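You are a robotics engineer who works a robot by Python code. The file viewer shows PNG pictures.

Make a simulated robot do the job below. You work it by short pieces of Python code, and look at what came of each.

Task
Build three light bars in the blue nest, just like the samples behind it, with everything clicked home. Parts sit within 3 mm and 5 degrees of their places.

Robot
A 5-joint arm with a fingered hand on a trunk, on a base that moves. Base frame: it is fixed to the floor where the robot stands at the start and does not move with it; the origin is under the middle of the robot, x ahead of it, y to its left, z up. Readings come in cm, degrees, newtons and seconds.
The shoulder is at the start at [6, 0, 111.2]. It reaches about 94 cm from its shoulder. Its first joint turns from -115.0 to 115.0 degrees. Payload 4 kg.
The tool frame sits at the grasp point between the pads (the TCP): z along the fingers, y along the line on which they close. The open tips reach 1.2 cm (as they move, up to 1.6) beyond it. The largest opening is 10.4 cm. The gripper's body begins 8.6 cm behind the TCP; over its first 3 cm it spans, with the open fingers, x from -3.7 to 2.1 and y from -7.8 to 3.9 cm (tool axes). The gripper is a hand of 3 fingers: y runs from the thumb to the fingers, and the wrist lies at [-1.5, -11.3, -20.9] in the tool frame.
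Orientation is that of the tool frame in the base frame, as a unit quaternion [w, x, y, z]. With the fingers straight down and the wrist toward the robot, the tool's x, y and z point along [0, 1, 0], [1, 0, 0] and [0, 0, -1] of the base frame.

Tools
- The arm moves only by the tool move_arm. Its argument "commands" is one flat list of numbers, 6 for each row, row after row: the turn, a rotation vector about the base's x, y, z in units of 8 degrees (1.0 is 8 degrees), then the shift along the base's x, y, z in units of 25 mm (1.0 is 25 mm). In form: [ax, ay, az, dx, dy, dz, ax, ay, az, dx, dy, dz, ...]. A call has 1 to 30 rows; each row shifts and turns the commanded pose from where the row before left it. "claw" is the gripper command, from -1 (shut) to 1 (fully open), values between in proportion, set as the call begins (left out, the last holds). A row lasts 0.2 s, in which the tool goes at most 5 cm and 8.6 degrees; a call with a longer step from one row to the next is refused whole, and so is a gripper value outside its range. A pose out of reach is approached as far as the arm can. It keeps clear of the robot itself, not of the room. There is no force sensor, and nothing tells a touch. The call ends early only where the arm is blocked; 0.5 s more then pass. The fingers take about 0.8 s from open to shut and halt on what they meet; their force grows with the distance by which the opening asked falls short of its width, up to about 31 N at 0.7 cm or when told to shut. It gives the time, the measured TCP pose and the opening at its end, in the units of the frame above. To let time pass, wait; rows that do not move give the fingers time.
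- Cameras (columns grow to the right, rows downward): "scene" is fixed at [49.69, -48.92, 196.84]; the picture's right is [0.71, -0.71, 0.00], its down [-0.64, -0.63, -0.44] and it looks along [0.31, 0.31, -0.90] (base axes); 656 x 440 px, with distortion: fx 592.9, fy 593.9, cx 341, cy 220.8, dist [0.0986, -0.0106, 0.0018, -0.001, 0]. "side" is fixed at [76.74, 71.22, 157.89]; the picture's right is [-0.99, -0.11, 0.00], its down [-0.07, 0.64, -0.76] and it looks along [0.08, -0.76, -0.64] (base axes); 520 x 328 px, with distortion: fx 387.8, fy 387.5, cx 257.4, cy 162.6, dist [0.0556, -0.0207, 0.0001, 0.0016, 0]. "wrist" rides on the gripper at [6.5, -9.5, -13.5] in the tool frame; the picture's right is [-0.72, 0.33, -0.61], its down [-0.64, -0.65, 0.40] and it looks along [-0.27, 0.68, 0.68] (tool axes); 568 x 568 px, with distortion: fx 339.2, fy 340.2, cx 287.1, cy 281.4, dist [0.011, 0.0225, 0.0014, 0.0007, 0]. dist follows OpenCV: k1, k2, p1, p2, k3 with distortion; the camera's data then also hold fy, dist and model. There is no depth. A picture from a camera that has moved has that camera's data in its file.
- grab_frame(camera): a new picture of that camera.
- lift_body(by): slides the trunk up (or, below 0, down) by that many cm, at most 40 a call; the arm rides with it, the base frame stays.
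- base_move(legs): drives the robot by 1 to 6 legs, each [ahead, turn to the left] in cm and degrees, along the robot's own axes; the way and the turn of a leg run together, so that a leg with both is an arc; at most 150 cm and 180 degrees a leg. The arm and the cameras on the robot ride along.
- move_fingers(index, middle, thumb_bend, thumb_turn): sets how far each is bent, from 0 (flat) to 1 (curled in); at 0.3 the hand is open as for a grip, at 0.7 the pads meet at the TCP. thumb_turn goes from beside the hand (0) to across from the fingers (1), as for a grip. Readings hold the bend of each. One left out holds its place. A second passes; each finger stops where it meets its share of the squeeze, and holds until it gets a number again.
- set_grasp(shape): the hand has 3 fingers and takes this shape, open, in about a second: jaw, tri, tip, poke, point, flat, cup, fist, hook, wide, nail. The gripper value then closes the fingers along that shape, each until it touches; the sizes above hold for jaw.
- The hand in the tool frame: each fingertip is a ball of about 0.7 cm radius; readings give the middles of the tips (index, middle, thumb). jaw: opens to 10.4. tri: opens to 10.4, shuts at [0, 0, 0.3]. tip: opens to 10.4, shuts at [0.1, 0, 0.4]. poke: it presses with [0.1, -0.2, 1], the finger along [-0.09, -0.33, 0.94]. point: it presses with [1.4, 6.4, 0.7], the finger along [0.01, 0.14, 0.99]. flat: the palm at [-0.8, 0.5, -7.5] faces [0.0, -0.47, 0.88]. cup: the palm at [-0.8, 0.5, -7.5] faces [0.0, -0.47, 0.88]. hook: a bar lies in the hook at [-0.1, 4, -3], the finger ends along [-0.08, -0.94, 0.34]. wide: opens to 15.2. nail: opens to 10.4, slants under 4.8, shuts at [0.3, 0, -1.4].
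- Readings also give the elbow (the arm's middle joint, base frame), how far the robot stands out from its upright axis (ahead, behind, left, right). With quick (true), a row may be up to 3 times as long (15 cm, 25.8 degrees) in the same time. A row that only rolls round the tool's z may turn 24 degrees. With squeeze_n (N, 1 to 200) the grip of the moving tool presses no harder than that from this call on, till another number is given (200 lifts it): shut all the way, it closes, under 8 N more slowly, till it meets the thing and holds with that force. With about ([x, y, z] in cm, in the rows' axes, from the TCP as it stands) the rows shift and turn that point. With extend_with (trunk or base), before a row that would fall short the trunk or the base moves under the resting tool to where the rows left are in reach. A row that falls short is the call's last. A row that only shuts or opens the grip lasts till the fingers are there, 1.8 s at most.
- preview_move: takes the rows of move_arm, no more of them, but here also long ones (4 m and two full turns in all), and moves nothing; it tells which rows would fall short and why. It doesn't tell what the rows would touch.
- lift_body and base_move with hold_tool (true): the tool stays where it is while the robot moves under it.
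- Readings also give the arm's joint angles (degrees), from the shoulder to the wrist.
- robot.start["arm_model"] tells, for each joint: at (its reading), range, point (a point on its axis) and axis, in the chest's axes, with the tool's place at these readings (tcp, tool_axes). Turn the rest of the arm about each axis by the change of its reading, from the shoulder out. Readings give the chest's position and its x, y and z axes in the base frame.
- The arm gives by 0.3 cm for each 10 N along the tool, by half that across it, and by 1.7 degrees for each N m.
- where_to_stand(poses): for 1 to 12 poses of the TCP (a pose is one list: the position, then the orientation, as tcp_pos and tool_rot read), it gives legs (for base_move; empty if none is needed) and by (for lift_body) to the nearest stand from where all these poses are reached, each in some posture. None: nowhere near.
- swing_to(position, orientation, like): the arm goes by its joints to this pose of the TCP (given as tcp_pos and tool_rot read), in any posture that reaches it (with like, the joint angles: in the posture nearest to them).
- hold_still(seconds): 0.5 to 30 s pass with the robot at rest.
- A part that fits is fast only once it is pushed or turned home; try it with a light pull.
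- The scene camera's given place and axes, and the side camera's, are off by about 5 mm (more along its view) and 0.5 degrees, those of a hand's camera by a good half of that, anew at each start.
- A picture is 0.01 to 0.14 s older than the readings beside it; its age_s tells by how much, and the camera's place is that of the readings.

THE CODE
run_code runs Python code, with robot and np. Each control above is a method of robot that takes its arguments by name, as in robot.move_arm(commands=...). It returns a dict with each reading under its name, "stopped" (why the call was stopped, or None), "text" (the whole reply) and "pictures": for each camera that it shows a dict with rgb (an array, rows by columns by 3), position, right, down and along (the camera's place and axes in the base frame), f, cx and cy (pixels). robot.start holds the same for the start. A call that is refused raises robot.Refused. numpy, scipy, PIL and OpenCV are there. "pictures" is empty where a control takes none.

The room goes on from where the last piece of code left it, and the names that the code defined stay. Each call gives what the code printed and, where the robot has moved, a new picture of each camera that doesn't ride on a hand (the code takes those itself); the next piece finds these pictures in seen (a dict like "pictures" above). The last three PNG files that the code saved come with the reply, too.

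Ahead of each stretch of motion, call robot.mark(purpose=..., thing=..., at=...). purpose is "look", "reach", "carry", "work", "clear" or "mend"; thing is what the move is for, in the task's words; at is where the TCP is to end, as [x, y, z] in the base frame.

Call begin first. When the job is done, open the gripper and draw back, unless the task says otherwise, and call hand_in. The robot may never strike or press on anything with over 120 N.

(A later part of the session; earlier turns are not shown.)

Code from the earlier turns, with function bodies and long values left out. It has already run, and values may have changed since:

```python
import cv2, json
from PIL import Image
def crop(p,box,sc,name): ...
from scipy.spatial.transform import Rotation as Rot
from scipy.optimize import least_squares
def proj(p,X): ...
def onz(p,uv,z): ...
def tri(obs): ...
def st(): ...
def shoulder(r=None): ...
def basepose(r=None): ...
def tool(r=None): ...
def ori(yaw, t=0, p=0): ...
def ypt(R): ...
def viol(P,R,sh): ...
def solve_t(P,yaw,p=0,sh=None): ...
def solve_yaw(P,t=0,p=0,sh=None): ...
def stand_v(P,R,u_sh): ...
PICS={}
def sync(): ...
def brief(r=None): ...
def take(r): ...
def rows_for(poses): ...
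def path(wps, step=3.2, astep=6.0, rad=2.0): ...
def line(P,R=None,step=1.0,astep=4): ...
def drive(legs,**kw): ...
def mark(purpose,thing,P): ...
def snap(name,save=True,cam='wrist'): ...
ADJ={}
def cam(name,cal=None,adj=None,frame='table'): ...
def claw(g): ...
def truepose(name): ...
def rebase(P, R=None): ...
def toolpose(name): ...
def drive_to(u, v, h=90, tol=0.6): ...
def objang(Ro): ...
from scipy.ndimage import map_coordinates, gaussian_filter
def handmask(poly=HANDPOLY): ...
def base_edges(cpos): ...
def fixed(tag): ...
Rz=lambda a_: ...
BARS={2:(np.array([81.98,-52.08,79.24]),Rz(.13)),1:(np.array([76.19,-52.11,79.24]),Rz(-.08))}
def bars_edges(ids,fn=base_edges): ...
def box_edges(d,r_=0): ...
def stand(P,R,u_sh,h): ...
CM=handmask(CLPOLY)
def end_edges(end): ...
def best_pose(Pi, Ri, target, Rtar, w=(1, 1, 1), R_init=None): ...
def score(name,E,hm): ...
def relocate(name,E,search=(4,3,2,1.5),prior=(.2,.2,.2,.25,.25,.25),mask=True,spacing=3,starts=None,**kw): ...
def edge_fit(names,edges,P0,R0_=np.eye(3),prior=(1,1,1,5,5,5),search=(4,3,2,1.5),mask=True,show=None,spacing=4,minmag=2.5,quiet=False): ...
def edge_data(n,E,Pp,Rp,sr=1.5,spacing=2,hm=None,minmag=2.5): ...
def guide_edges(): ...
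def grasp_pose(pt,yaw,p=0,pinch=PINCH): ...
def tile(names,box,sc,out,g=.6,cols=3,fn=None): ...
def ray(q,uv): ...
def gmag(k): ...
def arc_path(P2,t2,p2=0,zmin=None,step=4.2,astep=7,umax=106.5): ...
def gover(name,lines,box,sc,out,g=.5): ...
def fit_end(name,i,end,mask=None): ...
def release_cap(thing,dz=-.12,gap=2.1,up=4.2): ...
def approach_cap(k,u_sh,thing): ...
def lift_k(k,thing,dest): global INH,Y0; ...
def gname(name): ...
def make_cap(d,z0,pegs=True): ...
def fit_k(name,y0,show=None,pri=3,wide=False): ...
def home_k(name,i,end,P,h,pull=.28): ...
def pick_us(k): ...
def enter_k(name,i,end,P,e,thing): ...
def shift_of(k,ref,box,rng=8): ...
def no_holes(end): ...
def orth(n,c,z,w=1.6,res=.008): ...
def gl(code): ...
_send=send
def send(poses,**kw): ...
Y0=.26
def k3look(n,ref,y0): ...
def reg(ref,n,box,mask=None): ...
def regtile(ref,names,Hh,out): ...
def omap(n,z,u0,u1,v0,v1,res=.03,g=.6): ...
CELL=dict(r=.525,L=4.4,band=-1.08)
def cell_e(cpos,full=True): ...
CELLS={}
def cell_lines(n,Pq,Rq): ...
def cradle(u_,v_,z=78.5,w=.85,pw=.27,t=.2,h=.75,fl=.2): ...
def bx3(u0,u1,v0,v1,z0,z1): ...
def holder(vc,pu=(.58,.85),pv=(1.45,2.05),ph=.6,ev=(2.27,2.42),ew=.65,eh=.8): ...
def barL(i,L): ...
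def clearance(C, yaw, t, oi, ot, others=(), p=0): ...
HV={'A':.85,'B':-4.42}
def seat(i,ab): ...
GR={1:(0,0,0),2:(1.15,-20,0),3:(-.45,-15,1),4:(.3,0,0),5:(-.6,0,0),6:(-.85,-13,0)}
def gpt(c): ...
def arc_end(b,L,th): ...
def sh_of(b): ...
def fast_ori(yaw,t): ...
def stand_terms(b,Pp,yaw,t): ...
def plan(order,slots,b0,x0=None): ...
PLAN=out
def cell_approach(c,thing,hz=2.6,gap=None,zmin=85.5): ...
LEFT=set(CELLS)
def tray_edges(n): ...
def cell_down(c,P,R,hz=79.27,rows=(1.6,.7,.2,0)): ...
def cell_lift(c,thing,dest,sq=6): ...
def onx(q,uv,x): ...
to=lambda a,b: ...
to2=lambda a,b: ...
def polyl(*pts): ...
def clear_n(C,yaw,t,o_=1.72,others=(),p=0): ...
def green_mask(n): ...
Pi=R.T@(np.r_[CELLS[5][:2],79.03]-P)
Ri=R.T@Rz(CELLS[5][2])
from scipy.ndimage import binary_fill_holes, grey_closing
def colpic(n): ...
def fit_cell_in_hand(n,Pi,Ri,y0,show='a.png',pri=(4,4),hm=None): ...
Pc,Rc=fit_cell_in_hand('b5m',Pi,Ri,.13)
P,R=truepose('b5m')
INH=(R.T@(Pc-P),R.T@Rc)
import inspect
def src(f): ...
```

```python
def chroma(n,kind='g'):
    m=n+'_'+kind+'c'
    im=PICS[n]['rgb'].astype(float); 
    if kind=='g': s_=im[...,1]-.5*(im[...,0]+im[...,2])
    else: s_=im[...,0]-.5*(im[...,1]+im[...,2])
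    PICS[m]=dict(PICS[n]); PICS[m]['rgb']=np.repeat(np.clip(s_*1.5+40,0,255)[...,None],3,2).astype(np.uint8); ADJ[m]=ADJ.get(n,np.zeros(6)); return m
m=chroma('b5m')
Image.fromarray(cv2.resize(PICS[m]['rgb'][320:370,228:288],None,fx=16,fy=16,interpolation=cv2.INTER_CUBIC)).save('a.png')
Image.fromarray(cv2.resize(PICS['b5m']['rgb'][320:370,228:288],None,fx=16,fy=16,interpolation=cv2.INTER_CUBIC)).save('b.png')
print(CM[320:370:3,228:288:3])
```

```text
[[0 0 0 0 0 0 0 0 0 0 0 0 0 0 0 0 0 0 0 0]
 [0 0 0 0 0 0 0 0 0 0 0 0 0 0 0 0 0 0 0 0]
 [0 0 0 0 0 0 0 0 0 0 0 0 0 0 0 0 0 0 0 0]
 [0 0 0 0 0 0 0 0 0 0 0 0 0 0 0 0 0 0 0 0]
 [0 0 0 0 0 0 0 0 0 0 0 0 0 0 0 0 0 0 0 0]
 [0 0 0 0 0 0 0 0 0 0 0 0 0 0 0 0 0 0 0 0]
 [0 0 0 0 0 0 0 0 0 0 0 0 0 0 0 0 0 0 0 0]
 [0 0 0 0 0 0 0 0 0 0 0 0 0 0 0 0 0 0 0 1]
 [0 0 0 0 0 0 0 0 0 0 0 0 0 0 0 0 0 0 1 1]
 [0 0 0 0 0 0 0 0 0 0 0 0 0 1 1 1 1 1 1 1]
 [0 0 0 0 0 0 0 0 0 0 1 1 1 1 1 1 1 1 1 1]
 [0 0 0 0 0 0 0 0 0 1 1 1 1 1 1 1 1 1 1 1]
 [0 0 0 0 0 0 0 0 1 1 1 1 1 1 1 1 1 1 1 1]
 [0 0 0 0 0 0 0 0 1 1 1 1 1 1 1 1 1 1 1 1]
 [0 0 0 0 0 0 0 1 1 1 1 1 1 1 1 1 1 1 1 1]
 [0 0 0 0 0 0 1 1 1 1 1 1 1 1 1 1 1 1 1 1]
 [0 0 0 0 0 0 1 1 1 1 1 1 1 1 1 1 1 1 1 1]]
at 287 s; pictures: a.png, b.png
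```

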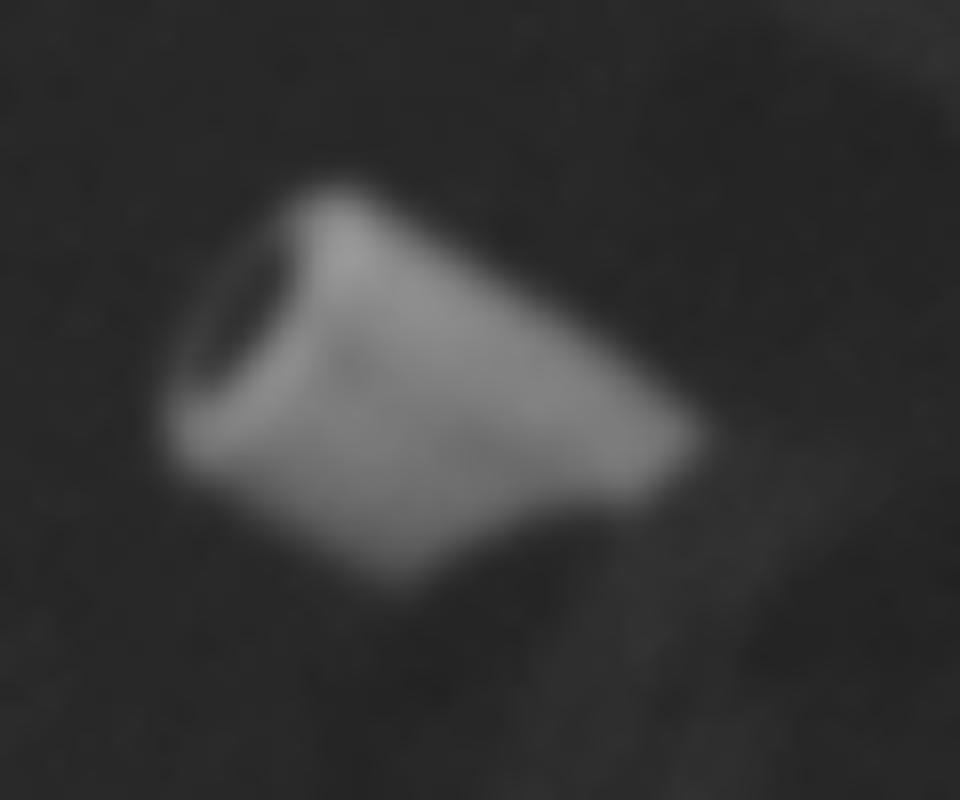

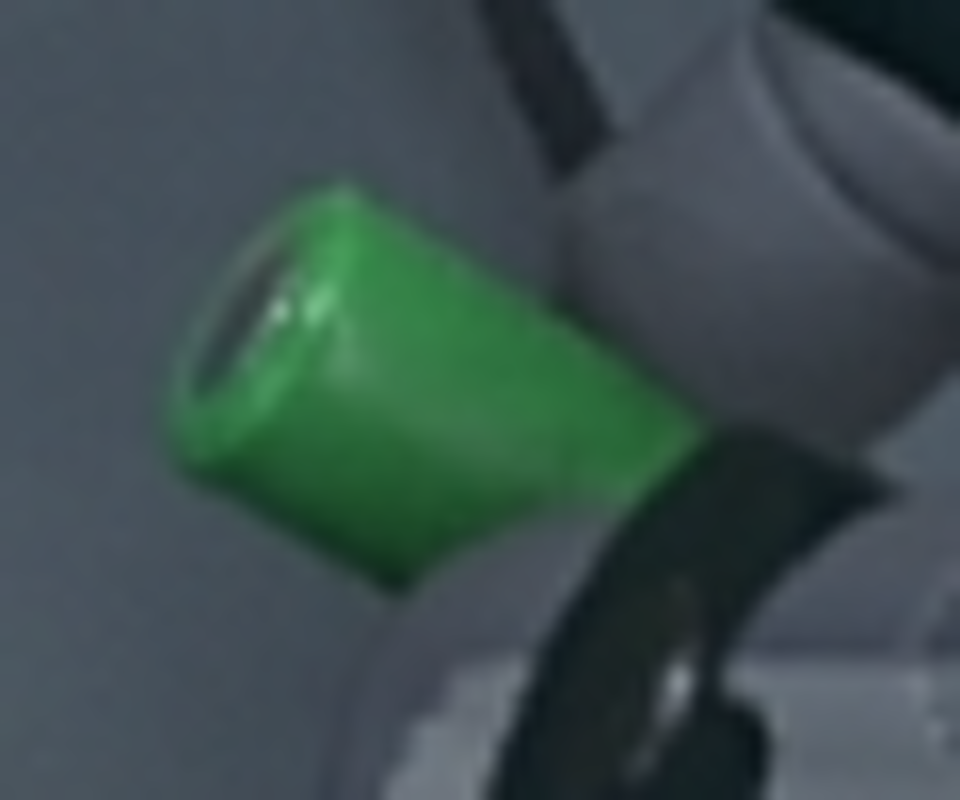

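```python
from scipy.spatial import ConvexHull
_aa=np.linspace(0,2*np.pi,72,endpoint=False)
CELLV=np.concatenate([np.c_[rr*np.cos(_aa),np.full(72,y_),rr*np.sin(_aa)] for rr,y_ in ((.48,2.2),(.525,2.15),(.525,-2.15),(.48,-2.2))])
def hull_d(q,Pp,Rp,pts):
    uv=proj(q,Pp+CELLV@Rp.T); H=ConvexHull(uv); return (pts@H.equations[:,:2].T+H.equations[:,2]).max(1)
def hull_line(q,Pp,Rp):
    W=Pp+CELLV@Rp.T; H=ConvexHull(proj(q,W)); return W[np.r_[H.vertices,H.vertices[0]]]
def cell_fit_pts(n,pts,Pi,Ri,y0,pri=(4,4),box=(228,310,298,380),out='a.png'):
    P_,R_=truepose(n); q=cam(n); s0=float((np.array([0,y0,.6])-Pi)@Ri[:,1])
    def pose(x):
        Rr=Ri@Rot.from_euler('zx',x[3:],degrees=True).as_matrix(); return x[:3]-Rr@[0,s0,0],Rr
    def f(x):
        p,Rr=pose(x); return np.r_[hull_d(q,P_+R_@p,R_@Rr,pts)/.35,(x[1]-y0)*100,x[3]/pri[0],x[4]/pri[1]]
    o=least_squares(f,np.r_[Pi+Ri@[0,s0,0],0,0],loss='soft_l1',x_scale=[.1,.1,.1,1,1]); p,Rr=pose(o.x)
    print('res',(o.fun[:-3]*.35).round(2)); print('pinch pt',o.x.round(2),'centre in hand',p.round(2),'world',P_+R_@p,objang(R_@Rr),'tool',ypt(R_))
    if out: gover(n,[hull_line(q,P_+R_@p,R_@Rr)],box,12,out,g=.8)
    return p,Rr
pp=np.array([(365,195),(470,255),(580,322),(700,410),(195,478),(290,535),(385,592),(335,180),(290,200),(235,260),(190,330),(165,400),(170,450)])
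pts5=(pp+.5)/16-.5+[228,320]
P_,R_=truepose('b5m'); Ri0=R_.T@Rz(37.5)
for y0 in (0,.1,.2): p5,R5=cell_fit_pts('b5m',pts5,np.array([-.6,y0,.85]),Ri0,y0,pri=(3,2))
p5,R5=cell_fit_pts('b5m',pts5,np.array([-.6,.1,.85]),Ri0,.08,pri=(3,2))
```

```text
res [-0.27  0.12  0.31 -0.27  0.1   0.01 -0.07 -0.04 -0.01  0.08  0.16 -0.04 -0.26]
pinch pt [0.01 0.   0.75 1.86 0.3 ] centre in hand [-0.57  0.05  0.72] world [ 94.87 -57.51  83.99] [39.36  0.3  -0.01] tool [34.68  3.96 -0.39]
res [-0.13  0.23  0.4  -0.21  0.18  0.11  0.05  0.01 -0.02  0.05  0.14 -0.04 -0.22]
pinch pt [-0.04  0.1   0.9   2.03  0.28] centre in hand [-0.62  0.15  0.87] world [ 94.97 -57.49  83.84] [39.53  0.28 -0.01] tool [34.68  3.96 -0.39]
res [-0.01  0.33  0.48 -0.16  0.27  0.22  0.17  0.05 -0.03  0.02  0.13 -0.03 -0.18]
pinch pt [-0.09  0.2   1.05  2.2   0.27] centre in hand [-0.67  0.25  1.02] world [ 95.08 -57.46  83.69] [39.7   0.27 -0.01] tool [34.68  3.96 -0.39]
res [-0.16  0.21  0.38 -0.22  0.16  0.09  0.02  0.   -0.02  0.05  0.15 -0.04 -0.23]
pinch pt [-0.03  0.08  0.87  1.99  0.28] centre in hand [-0.61  0.13  0.84] world [ 94.95 -57.49  83.87] [39.49  0.28 -0.01] tool [34.68  3.96 -0.39]
at 287 s; pictures: a.png
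```

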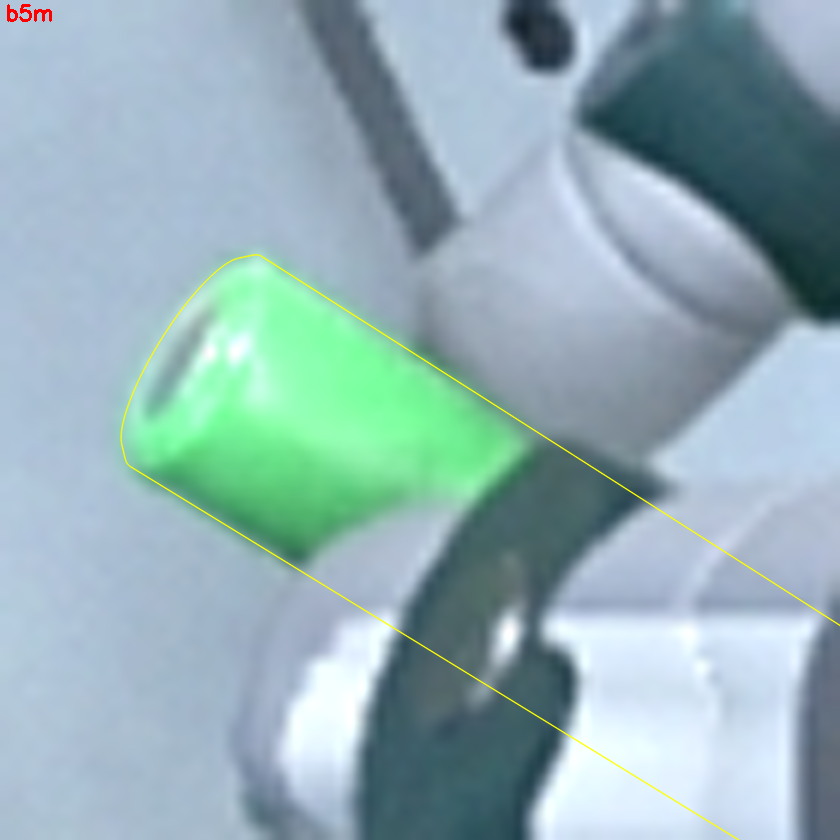

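```python
p5,R5=cell_fit_pts('b5m',pts5,np.array([-.6,.1,.85]),Ri0,.06,pri=(3,2),out=None)
INH=(p5,R5)
S_=seat(1,'B'); Rb=BARS[1][1]; print(S_,objang(Rb))
Rtool=Rb@R5.T; Ptool=S_-Rtool@p5; print(Ptool,ypt(Rtool))
b0=basepose()
def one_arc(b0,Pp,yaw,t,x0=(30,0)):
    f=lambda x:np.array(stand_terms(arc_end(b0,*x),Pp,yaw,t)+[x[0]/25,x[1]/12])
    o=least_squares(f,x0); return o.x,arc_end(b0,*o.x),o.fun
print(one_arc(b0,Ptool,*ypt(Rtool)[:2]))
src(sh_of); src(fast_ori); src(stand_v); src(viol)
print(GR,CELLS)
```

```text
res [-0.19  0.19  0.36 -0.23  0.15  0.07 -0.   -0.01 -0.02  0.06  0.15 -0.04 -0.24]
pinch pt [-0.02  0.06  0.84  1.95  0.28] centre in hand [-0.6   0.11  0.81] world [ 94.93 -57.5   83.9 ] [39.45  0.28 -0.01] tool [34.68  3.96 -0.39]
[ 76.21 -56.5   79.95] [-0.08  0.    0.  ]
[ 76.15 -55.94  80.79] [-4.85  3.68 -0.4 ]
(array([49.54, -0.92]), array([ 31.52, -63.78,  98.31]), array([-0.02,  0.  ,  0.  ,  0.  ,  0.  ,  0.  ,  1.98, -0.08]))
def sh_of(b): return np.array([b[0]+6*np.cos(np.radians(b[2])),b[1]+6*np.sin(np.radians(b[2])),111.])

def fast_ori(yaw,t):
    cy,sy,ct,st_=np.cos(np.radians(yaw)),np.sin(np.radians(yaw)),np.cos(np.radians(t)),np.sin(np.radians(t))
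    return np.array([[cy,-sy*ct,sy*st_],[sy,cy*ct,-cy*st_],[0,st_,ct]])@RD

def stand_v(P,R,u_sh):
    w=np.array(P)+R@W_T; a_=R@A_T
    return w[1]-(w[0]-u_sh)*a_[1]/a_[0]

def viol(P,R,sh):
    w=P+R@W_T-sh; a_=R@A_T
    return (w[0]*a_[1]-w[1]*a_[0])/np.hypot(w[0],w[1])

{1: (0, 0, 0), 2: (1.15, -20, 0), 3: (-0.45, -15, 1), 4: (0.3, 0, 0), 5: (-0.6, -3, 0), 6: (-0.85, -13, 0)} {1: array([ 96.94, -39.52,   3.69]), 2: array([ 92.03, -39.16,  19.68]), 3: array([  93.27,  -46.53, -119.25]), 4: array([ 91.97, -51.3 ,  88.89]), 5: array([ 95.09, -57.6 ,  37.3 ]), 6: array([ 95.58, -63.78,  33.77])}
at 287 s; pictures: none, as the robot has not moved
```

```python
mark('carry','first cell',Ptool)
r=drive([[49.5,-.9]]); print(r['fingertips'])
def above(i,ab,rev=False,h=0):
    Rtar=BARS[i][1]@(Rz(180) if False else np.eye(3))
    return best_pose(*INH,seat(i,ab)+[0,0,h],Rtar,w=(1,.03,1))
G,Rg=above(1,'B',h=2.0); print(G,ypt(Rg))
ps=arc_path(G+[0,0,1.6],ypt(Rg)[1],ypt(Rg)[2],zmin=84.8)
print(robot.preview_move(commands=rows_for(ps+[(G,Rg)]))['text'],len(ps)); print(np.array([np.r_[p,ypt(R)] for p,R in ps]))
```

```text
t=289.8 P=[87.16 -7.54 84.65] ypt=[34.2  3.8 -0.4] err=[0. 0. 0.] gap=0.08 base=[ 30.97 -62.65  98.76] zc=111.13 stop=None
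[[0.07, 0.9, 0.55], [-0.92, -0.42, -5.51], [0.05, -1.07, 0.32]]
left over [-0.47 11.35 -0.27] tool [-5.7   2.18 10.87]
[ 76.32 -55.94  82.78] [-5.7   2.18 10.87]
every row is in reach
fingertips at the last pose, as now bent (base frame): [[85.1, -42.6, 82.2], [85.0, -43.9, 88.3], [83.2, -42.7, 82.8]] 14
[[ 87.44  -9.69  84.68  32.38   3.72   2.13]
 [ 87.95 -13.6   84.74  28.85   3.61   6.6 ]
 [ 88.28 -17.52  84.78  25.45   3.5    9.68]
 [ 88.38 -21.47  84.8   22.5    3.39  10.85]
 [ 88.22 -25.4   84.8   19.84   3.27  10.87]
 [ 87.81 -29.32  84.8   17.13   3.15  10.87]
 [ 87.14 -33.21  84.8   14.35   3.03  10.87]
 [ 86.2  -37.04  84.8   11.5    2.91  10.87]
 [ 84.98 -40.78  84.8    8.57   2.78  10.87]
 [ 83.49 -44.43  84.8    5.56   2.65  10.87]
 [ 81.72 -47.95  84.79   2.46   2.52  10.87]
 [ 79.67 -51.32  84.69  -0.74   2.38  10.87]
 [ 77.37 -54.51  84.48  -4.08   2.24  10.87]
 [ 76.32 -55.94  84.38  -5.7    2.18  10.87]]
at 290 s; pictures: scene, side
```

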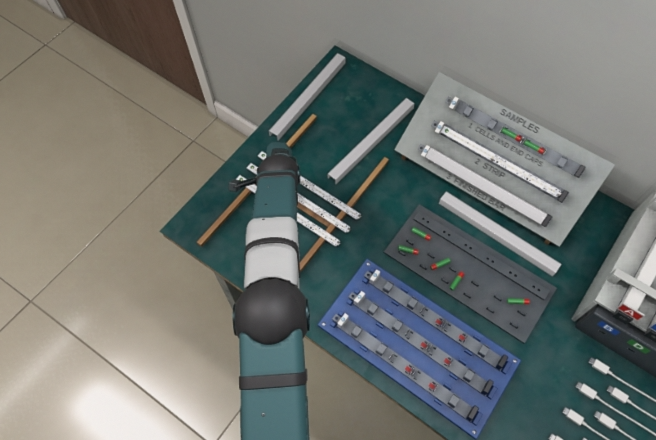

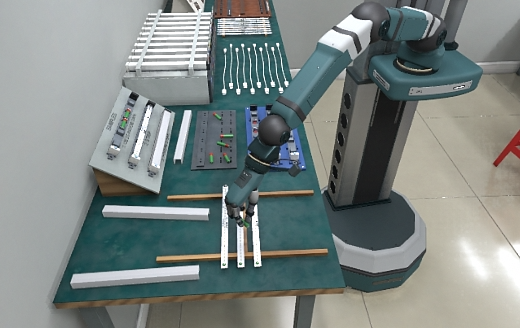

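```python
snap('s_a',False); 
def above(i,ab,h=0,w=(1,.6,1)):
    return best_pose(*INH,seat(i,ab)+[0,0,h],BARS[i][1],w=w)
G,Rg=above(1,'B',h=1.9); print(G,ypt(Rg))
ps=arc_path(G+[0,0,1.6],ypt(Rg)[1],ypt(Rg)[2],zmin=84.8)
ps=ps[:-1]+[(G+[.15,.25,1.3],Rg),(G+[0,0,.3],Rg),(G,Rg)]
pv=robot.preview_move(commands=rows_for(ps))['text']; assert pv.startswith('every'),pv
r=send(ps); print(r['fingertips']); snap('p5a',False)
Image.fromarray(PICS['s_a']['rgb']).resize((1136,1136),Image.BICUBIC).save('a.png')
Image.fromarray(PICS['p5a']['rgb']).resize((1136,1136),Image.BICUBIC).save('b.png')
```

```text
left over [-0.61  0.04 -0.43] tool [-5.27  3.07 -0.42]
[ 76.15 -55.93  82.68] [-5.27  3.07 -0.42]
t=293.4 P=[ 76.04 -55.85  82.79] ypt=[-5.3  3.2 -0.3] err=[-0.11  0.09  0.11] gap=0.08 base=[ 30.9  -62.82  98.79] zc=111.2 stop=None
[[0.11, 0.78, 0.49], [-0.92, -0.42, -5.51], [0.05, -1.07, 0.32]]
at 293 s; pictures: scene, side, a.png, b.png
```

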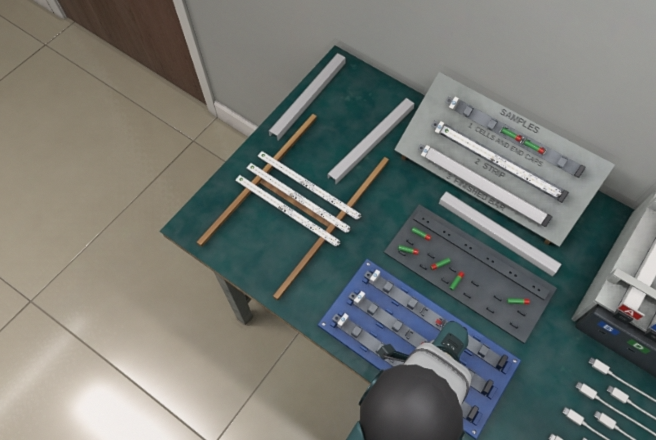

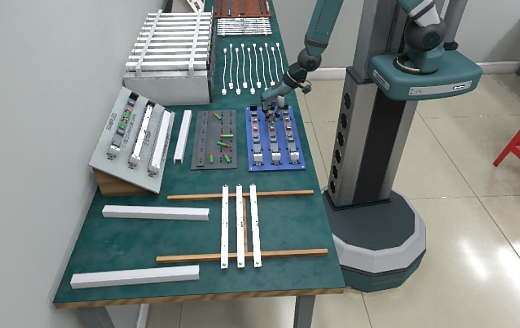

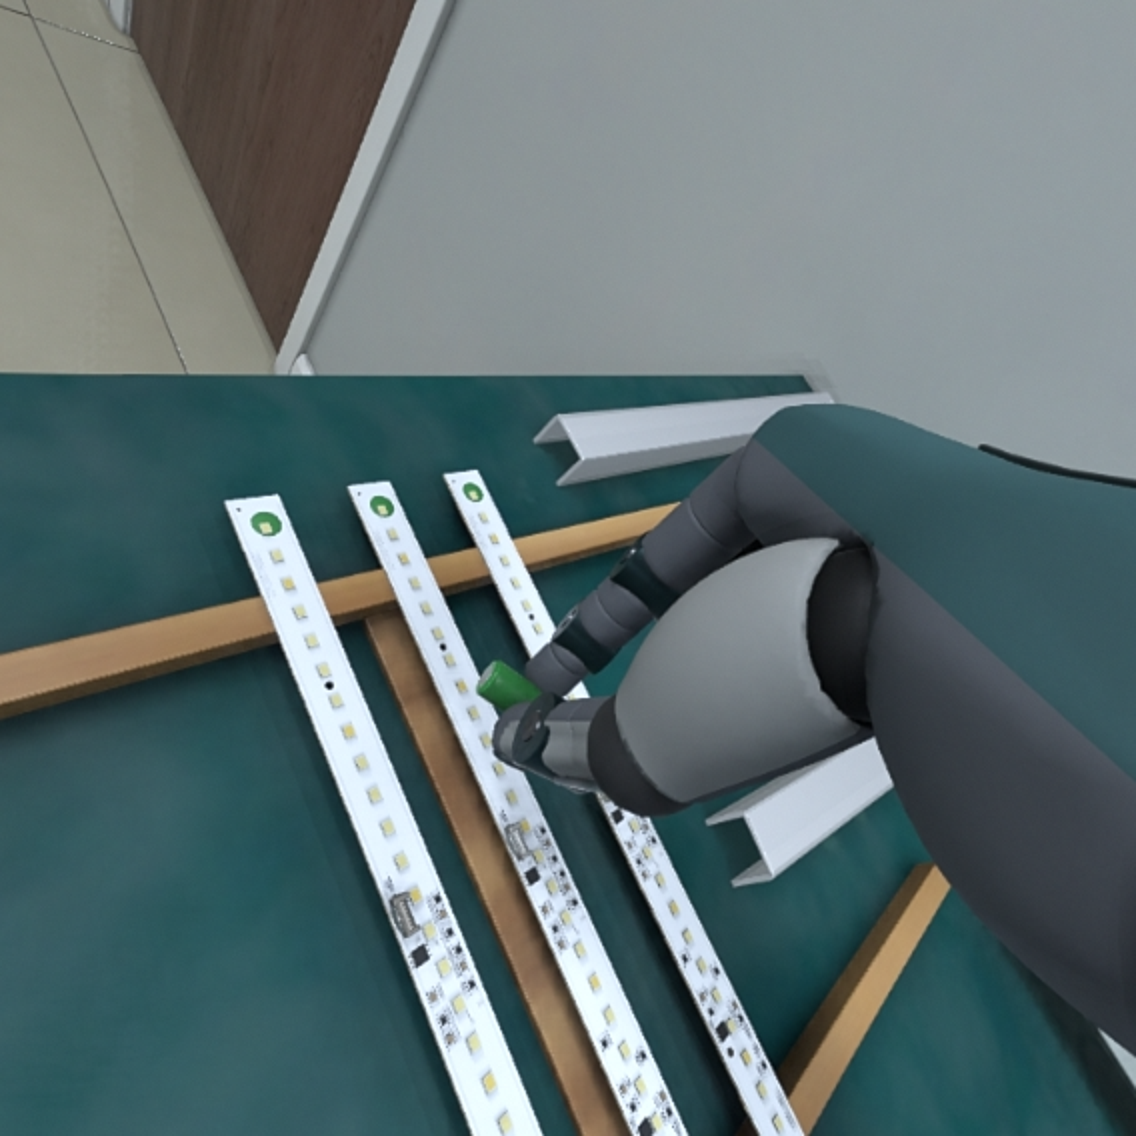

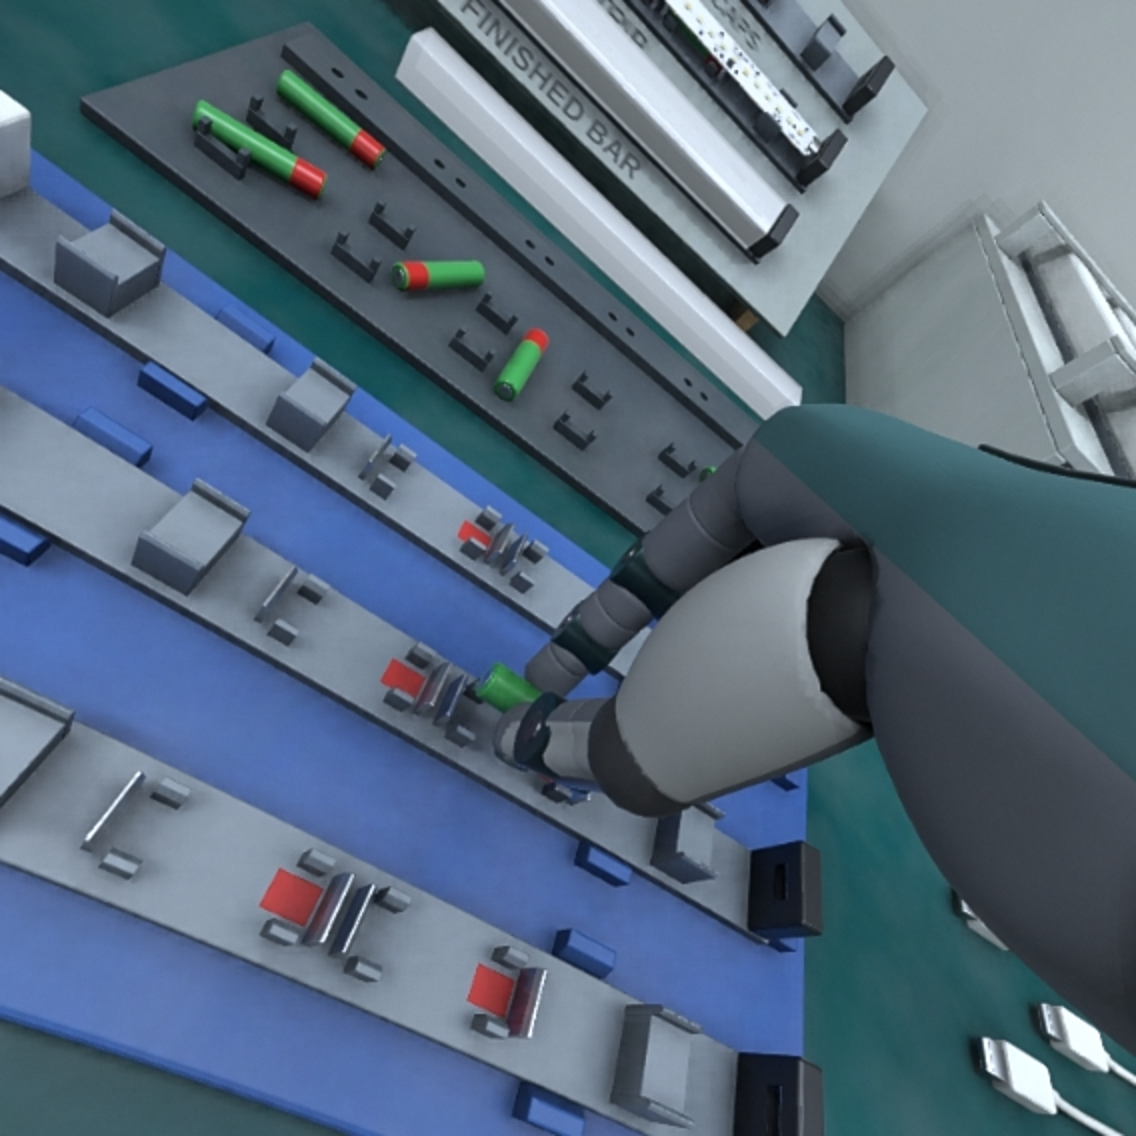

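```python
def nest_edges(ids=(0,1,2)):
    return bars_edges(ids,no_holes(1)) if False else None
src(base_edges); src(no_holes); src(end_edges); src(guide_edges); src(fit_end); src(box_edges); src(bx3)
tile(['b5m','s_a','p5a'],(228,310,298,380),6,'a.png',g=.8)
for n in ('s_a','p5a'): print(reg(chroma('b5m'),chroma(n),(234,326,268,358)))
```

```text
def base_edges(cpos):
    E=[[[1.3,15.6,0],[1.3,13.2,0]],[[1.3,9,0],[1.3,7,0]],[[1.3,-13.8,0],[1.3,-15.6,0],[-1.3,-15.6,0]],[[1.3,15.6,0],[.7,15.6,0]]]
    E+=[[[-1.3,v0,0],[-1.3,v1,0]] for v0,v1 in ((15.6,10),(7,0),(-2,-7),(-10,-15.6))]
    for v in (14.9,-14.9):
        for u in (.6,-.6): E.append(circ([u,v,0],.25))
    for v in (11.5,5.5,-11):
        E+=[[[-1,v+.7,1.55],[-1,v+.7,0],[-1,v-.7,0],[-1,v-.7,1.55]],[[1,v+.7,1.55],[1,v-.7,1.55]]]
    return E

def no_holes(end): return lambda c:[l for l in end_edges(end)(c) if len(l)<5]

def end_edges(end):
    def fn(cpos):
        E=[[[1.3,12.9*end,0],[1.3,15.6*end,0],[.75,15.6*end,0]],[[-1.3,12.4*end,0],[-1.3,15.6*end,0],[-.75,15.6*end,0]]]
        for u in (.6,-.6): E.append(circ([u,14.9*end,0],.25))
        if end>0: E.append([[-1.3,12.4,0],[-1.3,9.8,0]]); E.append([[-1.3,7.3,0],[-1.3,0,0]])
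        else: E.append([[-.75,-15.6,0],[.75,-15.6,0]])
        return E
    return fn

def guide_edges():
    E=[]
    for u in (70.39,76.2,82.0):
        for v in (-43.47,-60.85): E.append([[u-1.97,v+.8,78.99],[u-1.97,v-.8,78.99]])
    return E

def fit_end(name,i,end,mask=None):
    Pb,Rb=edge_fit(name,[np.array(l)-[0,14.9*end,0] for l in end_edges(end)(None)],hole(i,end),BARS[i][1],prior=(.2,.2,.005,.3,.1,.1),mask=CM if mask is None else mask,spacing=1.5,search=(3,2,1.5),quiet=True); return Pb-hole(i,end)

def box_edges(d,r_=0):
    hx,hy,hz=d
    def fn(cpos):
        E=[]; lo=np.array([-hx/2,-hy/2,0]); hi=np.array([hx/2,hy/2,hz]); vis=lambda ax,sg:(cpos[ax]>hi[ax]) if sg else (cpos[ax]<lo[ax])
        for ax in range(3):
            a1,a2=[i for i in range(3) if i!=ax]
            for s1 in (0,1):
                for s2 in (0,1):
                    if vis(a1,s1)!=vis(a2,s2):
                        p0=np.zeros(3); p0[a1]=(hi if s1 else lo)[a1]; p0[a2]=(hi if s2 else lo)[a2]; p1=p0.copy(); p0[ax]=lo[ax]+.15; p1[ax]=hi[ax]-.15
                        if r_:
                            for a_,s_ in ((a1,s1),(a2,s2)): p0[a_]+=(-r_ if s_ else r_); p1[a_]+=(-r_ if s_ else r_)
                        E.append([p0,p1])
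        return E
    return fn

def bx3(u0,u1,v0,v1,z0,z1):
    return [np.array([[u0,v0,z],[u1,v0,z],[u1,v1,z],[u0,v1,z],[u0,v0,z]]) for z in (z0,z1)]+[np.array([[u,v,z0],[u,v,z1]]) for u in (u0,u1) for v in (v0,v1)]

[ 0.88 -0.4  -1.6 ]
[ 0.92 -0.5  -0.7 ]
at 293 s; pictures: a.png
```

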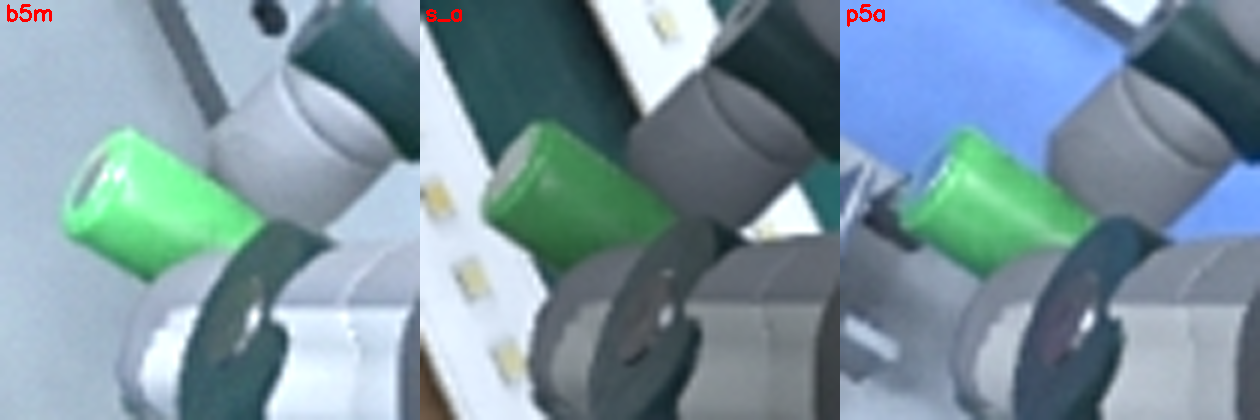

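```python
def plain_edges(c=None):
    E=[[[1.3,v0,0],[1.3,v1,0]] for v0,v1 in ((9.5,7.2),(3.8,1.5),(1,-.3),(-3.8,-5.2),(-8,-9.8))]
    E+=[[[-1.3,v0,0],[-1.3,v1,0]] for v0,v1 in ((14,10),(7,0),(0,-7),(-10,-14))]
    for v in (11.5,5.5,-11): E+=[[[-1,v+.7,1.4],[-1,v+.7,0],[-1,v-.7,0],[-1,v-.7,1.4]]]
    return E
NE=bars_edges((0,1,2),plain_edges)+guide_edges()
CMC=cv2.dilate(CM,np.ones((3,3),np.uint8)); cv2.circle(CMC,(255,345),20,1,-1)
P,R=relocate('p5a',NE,mask=CMC,spacing=2)
print(P,ypt(R))
HL=lambda ids=(0,1,2):sum([barL(i,holder(HV['A'])+holder(HV['B'])) for i in ids],[])
gover('p5a',NE+HL(),(20,200,330,540),4,'a.png',g=.8)
```

```text
reloc [ 0.05 -0.18 -0.18 -0.   -0.18  0.18] score [22.1 22.1 17.9 21.6 22.1]
[ 76.13 -56.04  82.64] [-5.06  3.22 -0.51]
at 293 s; pictures: a.png
```

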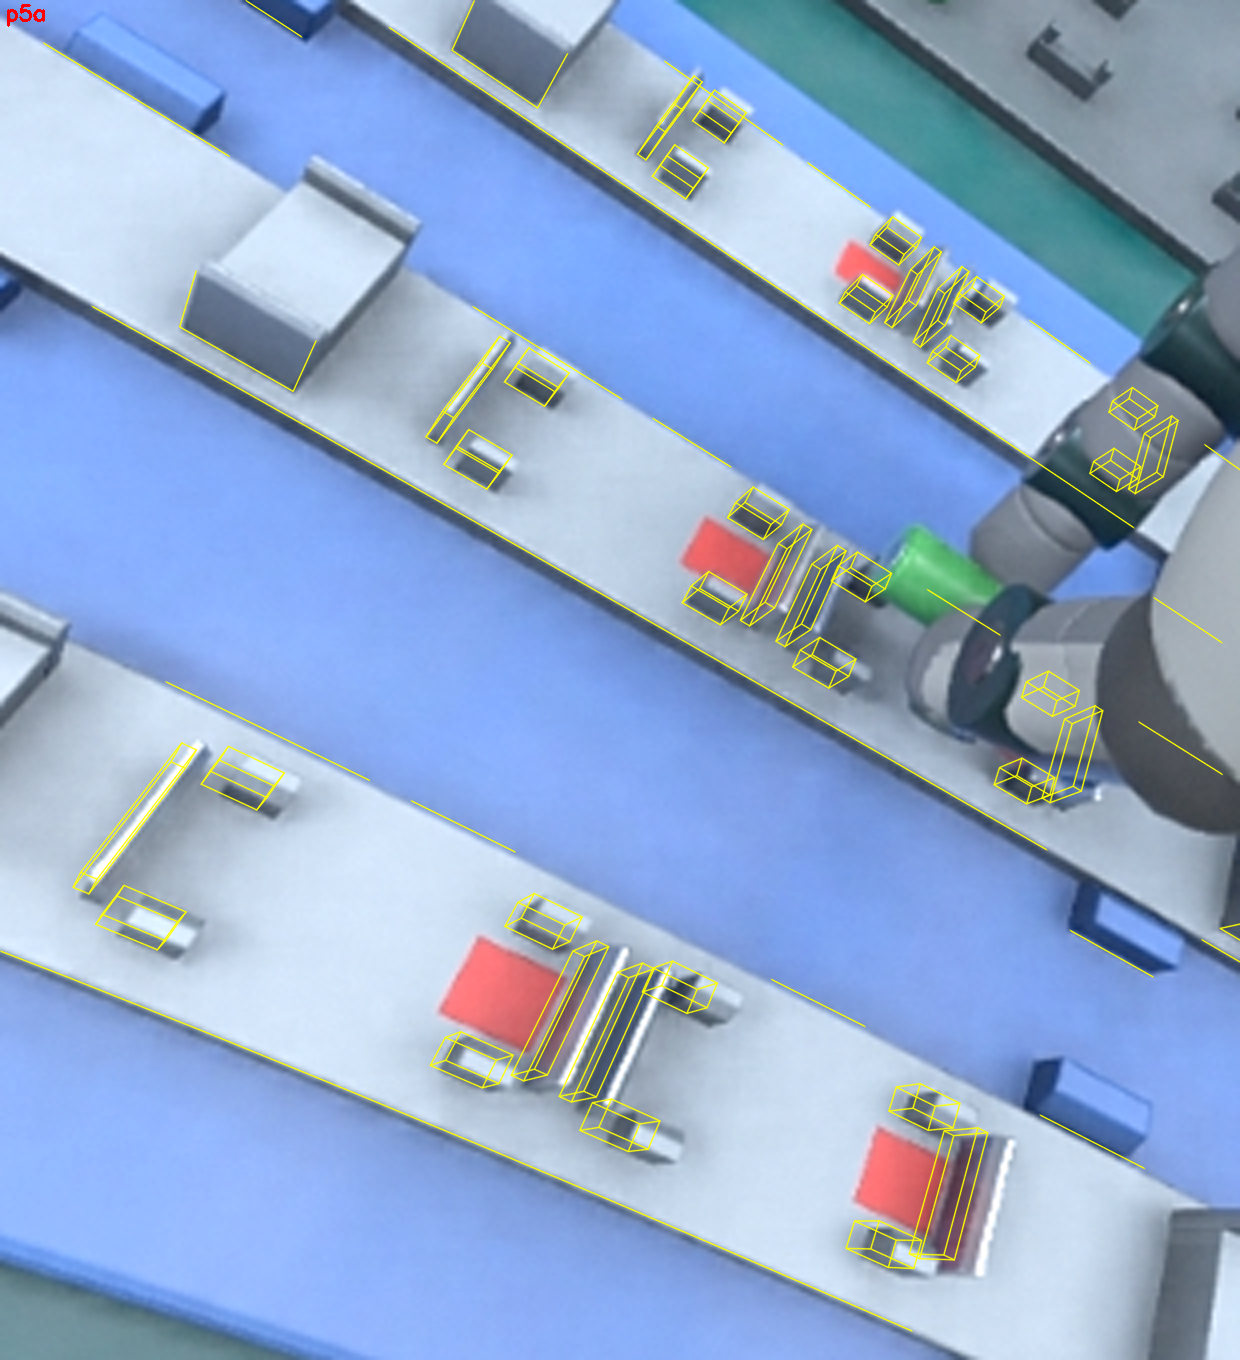

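```python
tile(['p5a'],(120,410,290,530),8,'a.png',g=.9,cols=1)
tile(['p5a'],(180,310,310,410),10,'b.png',g=.9,cols=1)
print(cam('p5a')['position'],[BARS[i][0] for i in range(3)])
```

```text
[ 67.1  -49.39  96.56] [array([ 70.45, -52.03,  79.42]), array([ 76.22, -52.08,  79.42]), array([ 82.01, -52.05,  79.42])]
at 293 s; pictures: a.png, b.png
```

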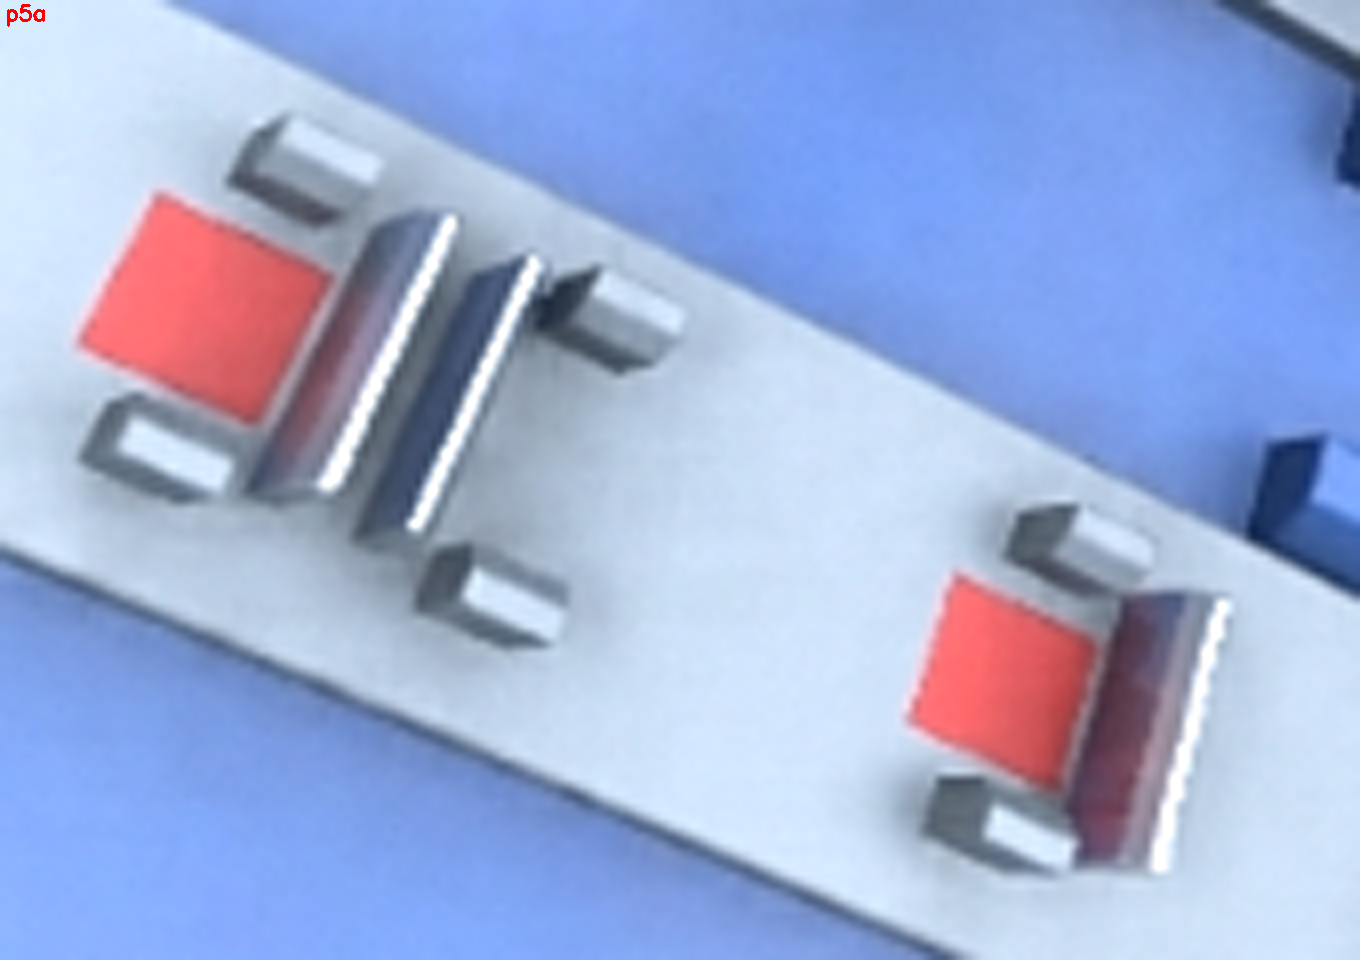

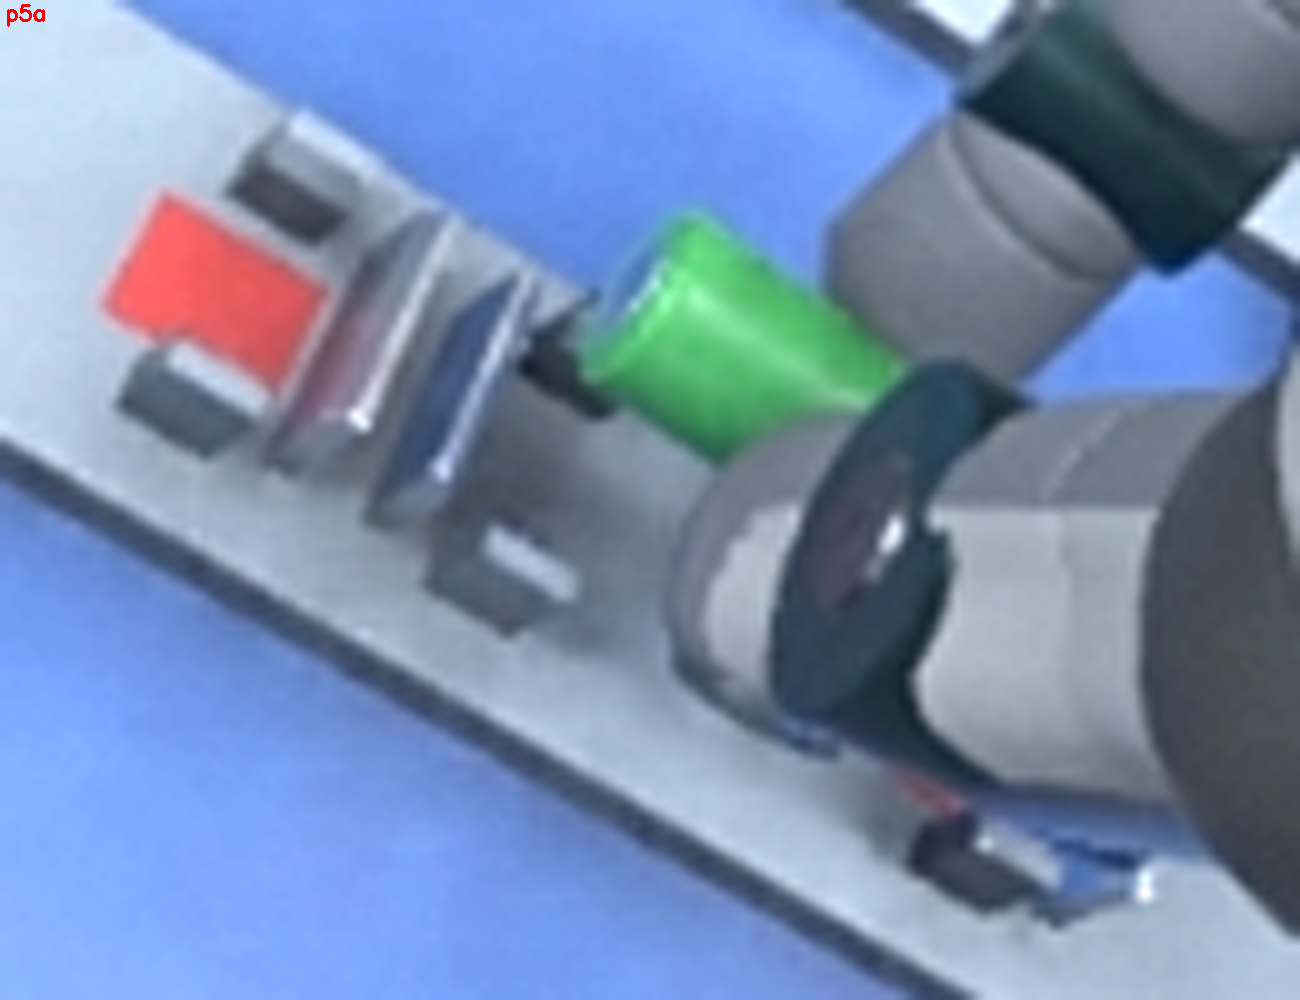

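```python
def onbar(n,i,uv,org,sc,z=0):
    q=cam(n); d=ray(q,(np.array(uv)+.5)/sc-.5+org); X=q['position']+d*(BARS[i][0][2]+z-q['position'][2])/d[2]; return (BARS[i][1].T@(X-BARS[i][0]))[:2].round(2)
D0={'redA':[(160,190),(333,272),(255,425),(80,345)],'redB':[(957,572),(1100,640),(1060,792),(908,720)],'A-far':[(228,183),(320,226)],'A-near':[(80,462),(182,502)],'B+far':[(530,328),(622,374)],'B+near':[(415,608),(510,647)],'B-far':[(1005,550),(1085,592)],'B-near':[(922,830),(1000,868)],'plA-':[(245,493),(372,232)],'plB+':[(355,540),(470,275)],'plB-':[(1120,600),(1068,860)]}
for k_,v_ in D0.items(): print(k_,[onbar('p5a',0,x,(120,410),8).tolist() for x in v_])
D1={'redA':[(167,190),(328,292),(282,393),(103,305)],'A-far':[(228,190),(315,246)],'A-near':[(115,403),(205,458)],'B+far':[(520,365),(600,420)],'B+near':[(425,585),(508,636)],'plA-':[(268,462)],'plB+':[(365,515)],'B-near':[(908,865),(985,912)],'plB-':[(1030,912),(1055,925)]}
for k_,v_ in D1.items(): print(k_,[onbar('p5a',1,x,(180,310),10).tolist() for x in v_])
for z in (.8,1,1.1,1.2): print(z,[onbar('p5a',0,x,(120,410),8,z).tolist() for x in [(450,218),(327,488),(532,260),(414,527),(1222,603),(1160,868)]])
for z in (.6,.75,.9): print(z,[onbar('p5a',0,x,(120,410),8,z).tolist() for x in [(290,115),(383,160),(275,142),(133,412),(118,445),(218,492),(607,268),(685,315),(482,567),(462,598),(553,640)]])
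```

```text
redA [[0.4, -0.4], [0.4, -1.49], [-0.41, -1.47], [-0.4, -0.43]]
redB [[0.39, -5.8], [0.39, -6.89], [-0.41, -6.9], [-0.4, -5.78]]
A-far [[0.57, -0.72], [0.58, -1.3]]
A-near [[-0.86, -0.72], [-0.85, -1.3]]
B+far [[0.57, -2.68], [0.56, -3.31]]
B+near [[-0.86, -2.72], [-0.85, -3.31]]
B-far [[0.61, -6.07], [0.59, -6.69]]
B-near [[-0.85, -6.08], [-0.86, -6.65]]
plA- [[-0.7, -1.59], [0.66, -1.59]]
plB+ [[-0.7, -2.25], [0.68, -2.22]]
plB- [[0.64, -6.95], [-0.69, -7.07]]
redA [[0.43, -0.34], [0.41, -1.42], [-0.26, -1.44], [-0.36, -0.33]]
A-far [[0.63, -0.64], [0.62, -1.23]]
A-near [[-0.81, -0.64], [-0.82, -1.21]]
B+far [[0.65, -2.63], [0.62, -3.22]]
B+near [[-0.81, -2.64], [-0.82, -3.21]]
plA- [[-0.66, -1.54]]
plB+ [[-0.64, -2.16]]
B-near [[-0.8, -6.02], [-0.81, -6.6]]
plB- [[-0.66, -6.89], [-0.65, -7.07]]
0.8 [[0.7, -1.75], [-0.67, -1.77], [0.69, -2.29], [-0.67, -2.29], [0.68, -7.19], [-0.67, -7.22]]
1 [[0.65, -1.7], [-0.7, -1.72], [0.64, -2.22], [-0.7, -2.23], [0.63, -7.07], [-0.7, -7.1]]
1.1 [[0.62, -1.67], [-0.71, -1.69], [0.62, -2.19], [-0.71, -2.2], [0.6, -7.01], [-0.72, -7.04]]
1.2 [[0.6, -1.65], [-0.73, -1.66], [0.59, -2.16], [-0.73, -2.17], [0.58, -6.95], [-0.74, -6.98]]
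0.6 [[0.86, -0.73], [0.86, -1.31], [0.71, -0.73], [-0.67, -0.72], [-0.82, -0.73], [-0.84, -1.31], [0.87, -2.78], [0.83, -3.33], [-0.67, -2.79], [-0.83, -2.75], [-0.84, -3.32]]
0.75 [[0.82, -0.7], [0.82, -1.28], [0.67, -0.7], [-0.7, -0.69], [-0.85, -0.7], [-0.86, -1.27], [0.83, -2.73], [0.79, -3.27], [-0.7, -2.74], [-0.85, -2.7], [-0.86, -3.26]]
0.9 [[0.78, -0.67], [0.79, -1.24], [0.64, -0.67], [-0.72, -0.66], [-0.87, -0.67], [-0.88, -1.24], [0.79, -2.68], [0.75, -3.22], [-0.72, -2.69], [-0.88, -2.65], [-0.88, -3.21]]
at 293 s; pictures: none, as the robot has not moved
```

```python
HV['A']=.7; HV['B']=-4.7
def holder_e(cpos,filled=()):
    E=[]
    for ab in 'AB':
        vc=HV[ab]
        if ab not in filled: E+=[[[.4,vc-2.1,0],[.4,vc-1.1,0],[-.4,vc-1.1,0],[-.4,vc-1.3,0]]]
        for s_ in (-1,1):
            if ab not in filled: E.append([[.57,vc+s_*1.42,0],[.57,vc+s_*1.98,0]])
            E.append([[-.85,vc+s_*1.42,0],[-.85,vc+s_*1.98,0]])
            ve=vc+s_*1.7; ve+=.3 if cpos[1]>ve else -.3
            if abs(cpos[1]-ve)>2: E.append([[-.85,ve,0],[-.85,ve,.55]])
    return [np.array(l,float) for l in E]
FILLED={0:'',1:'',2:''}
def bar_e(n,i):
    c=BARS[i][1].T@(cam(n)['position']-BARS[i][0]); return [np.array(l,float) for l in plain_edges()]+holder_e(c,FILLED[i])*2
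def nest_e(n,ids=(0,1,2)): return sum([barL(i,bar_e(n,i)) for i in ids],[])+guide_edges()
def fit_bar(n,i,mask=None,pri=(.2,.2,.003,.01,.01,.3)):
    Pb,Rb=edge_fit(n,bar_e(n,i),BARS[i][0],BARS[i][1],prior=pri,mask=CMC if mask is None else mask,spacing=1.5,search=(3,2,1.5),quiet=True); return Pb,Rb
P,R=relocate('p5a',nest_e('p5a'),mask=CMC,spacing=2)
for i in range(3):
    Pb,Rb=fit_bar('p5a',i); print(i,Pb-BARS[i][0],objang(Rb),objang(BARS[i][1]))
gover('p5a',nest_e('p5a'),(20,200,380,560),3,'a.png',g=.8)
```

```text
reloc [ 0.06 -0.2  -0.2   0.1  -0.15  0.22] score [21.7 21.7 21.7 21.7]
0 [-0.   -0.   -0.01] [-0.07  0.    0.  ] [0.03 0.   0.  ]
1 [ 0.01 -0.04 -0.  ] [-0.06 -0.    0.  ] [-0.08  0.    0.  ]
2 [-0.    0.01  0.  ] [0.09 0.   0.  ] [0.13 0.   0.  ]
at 293 s; pictures: a.png
```

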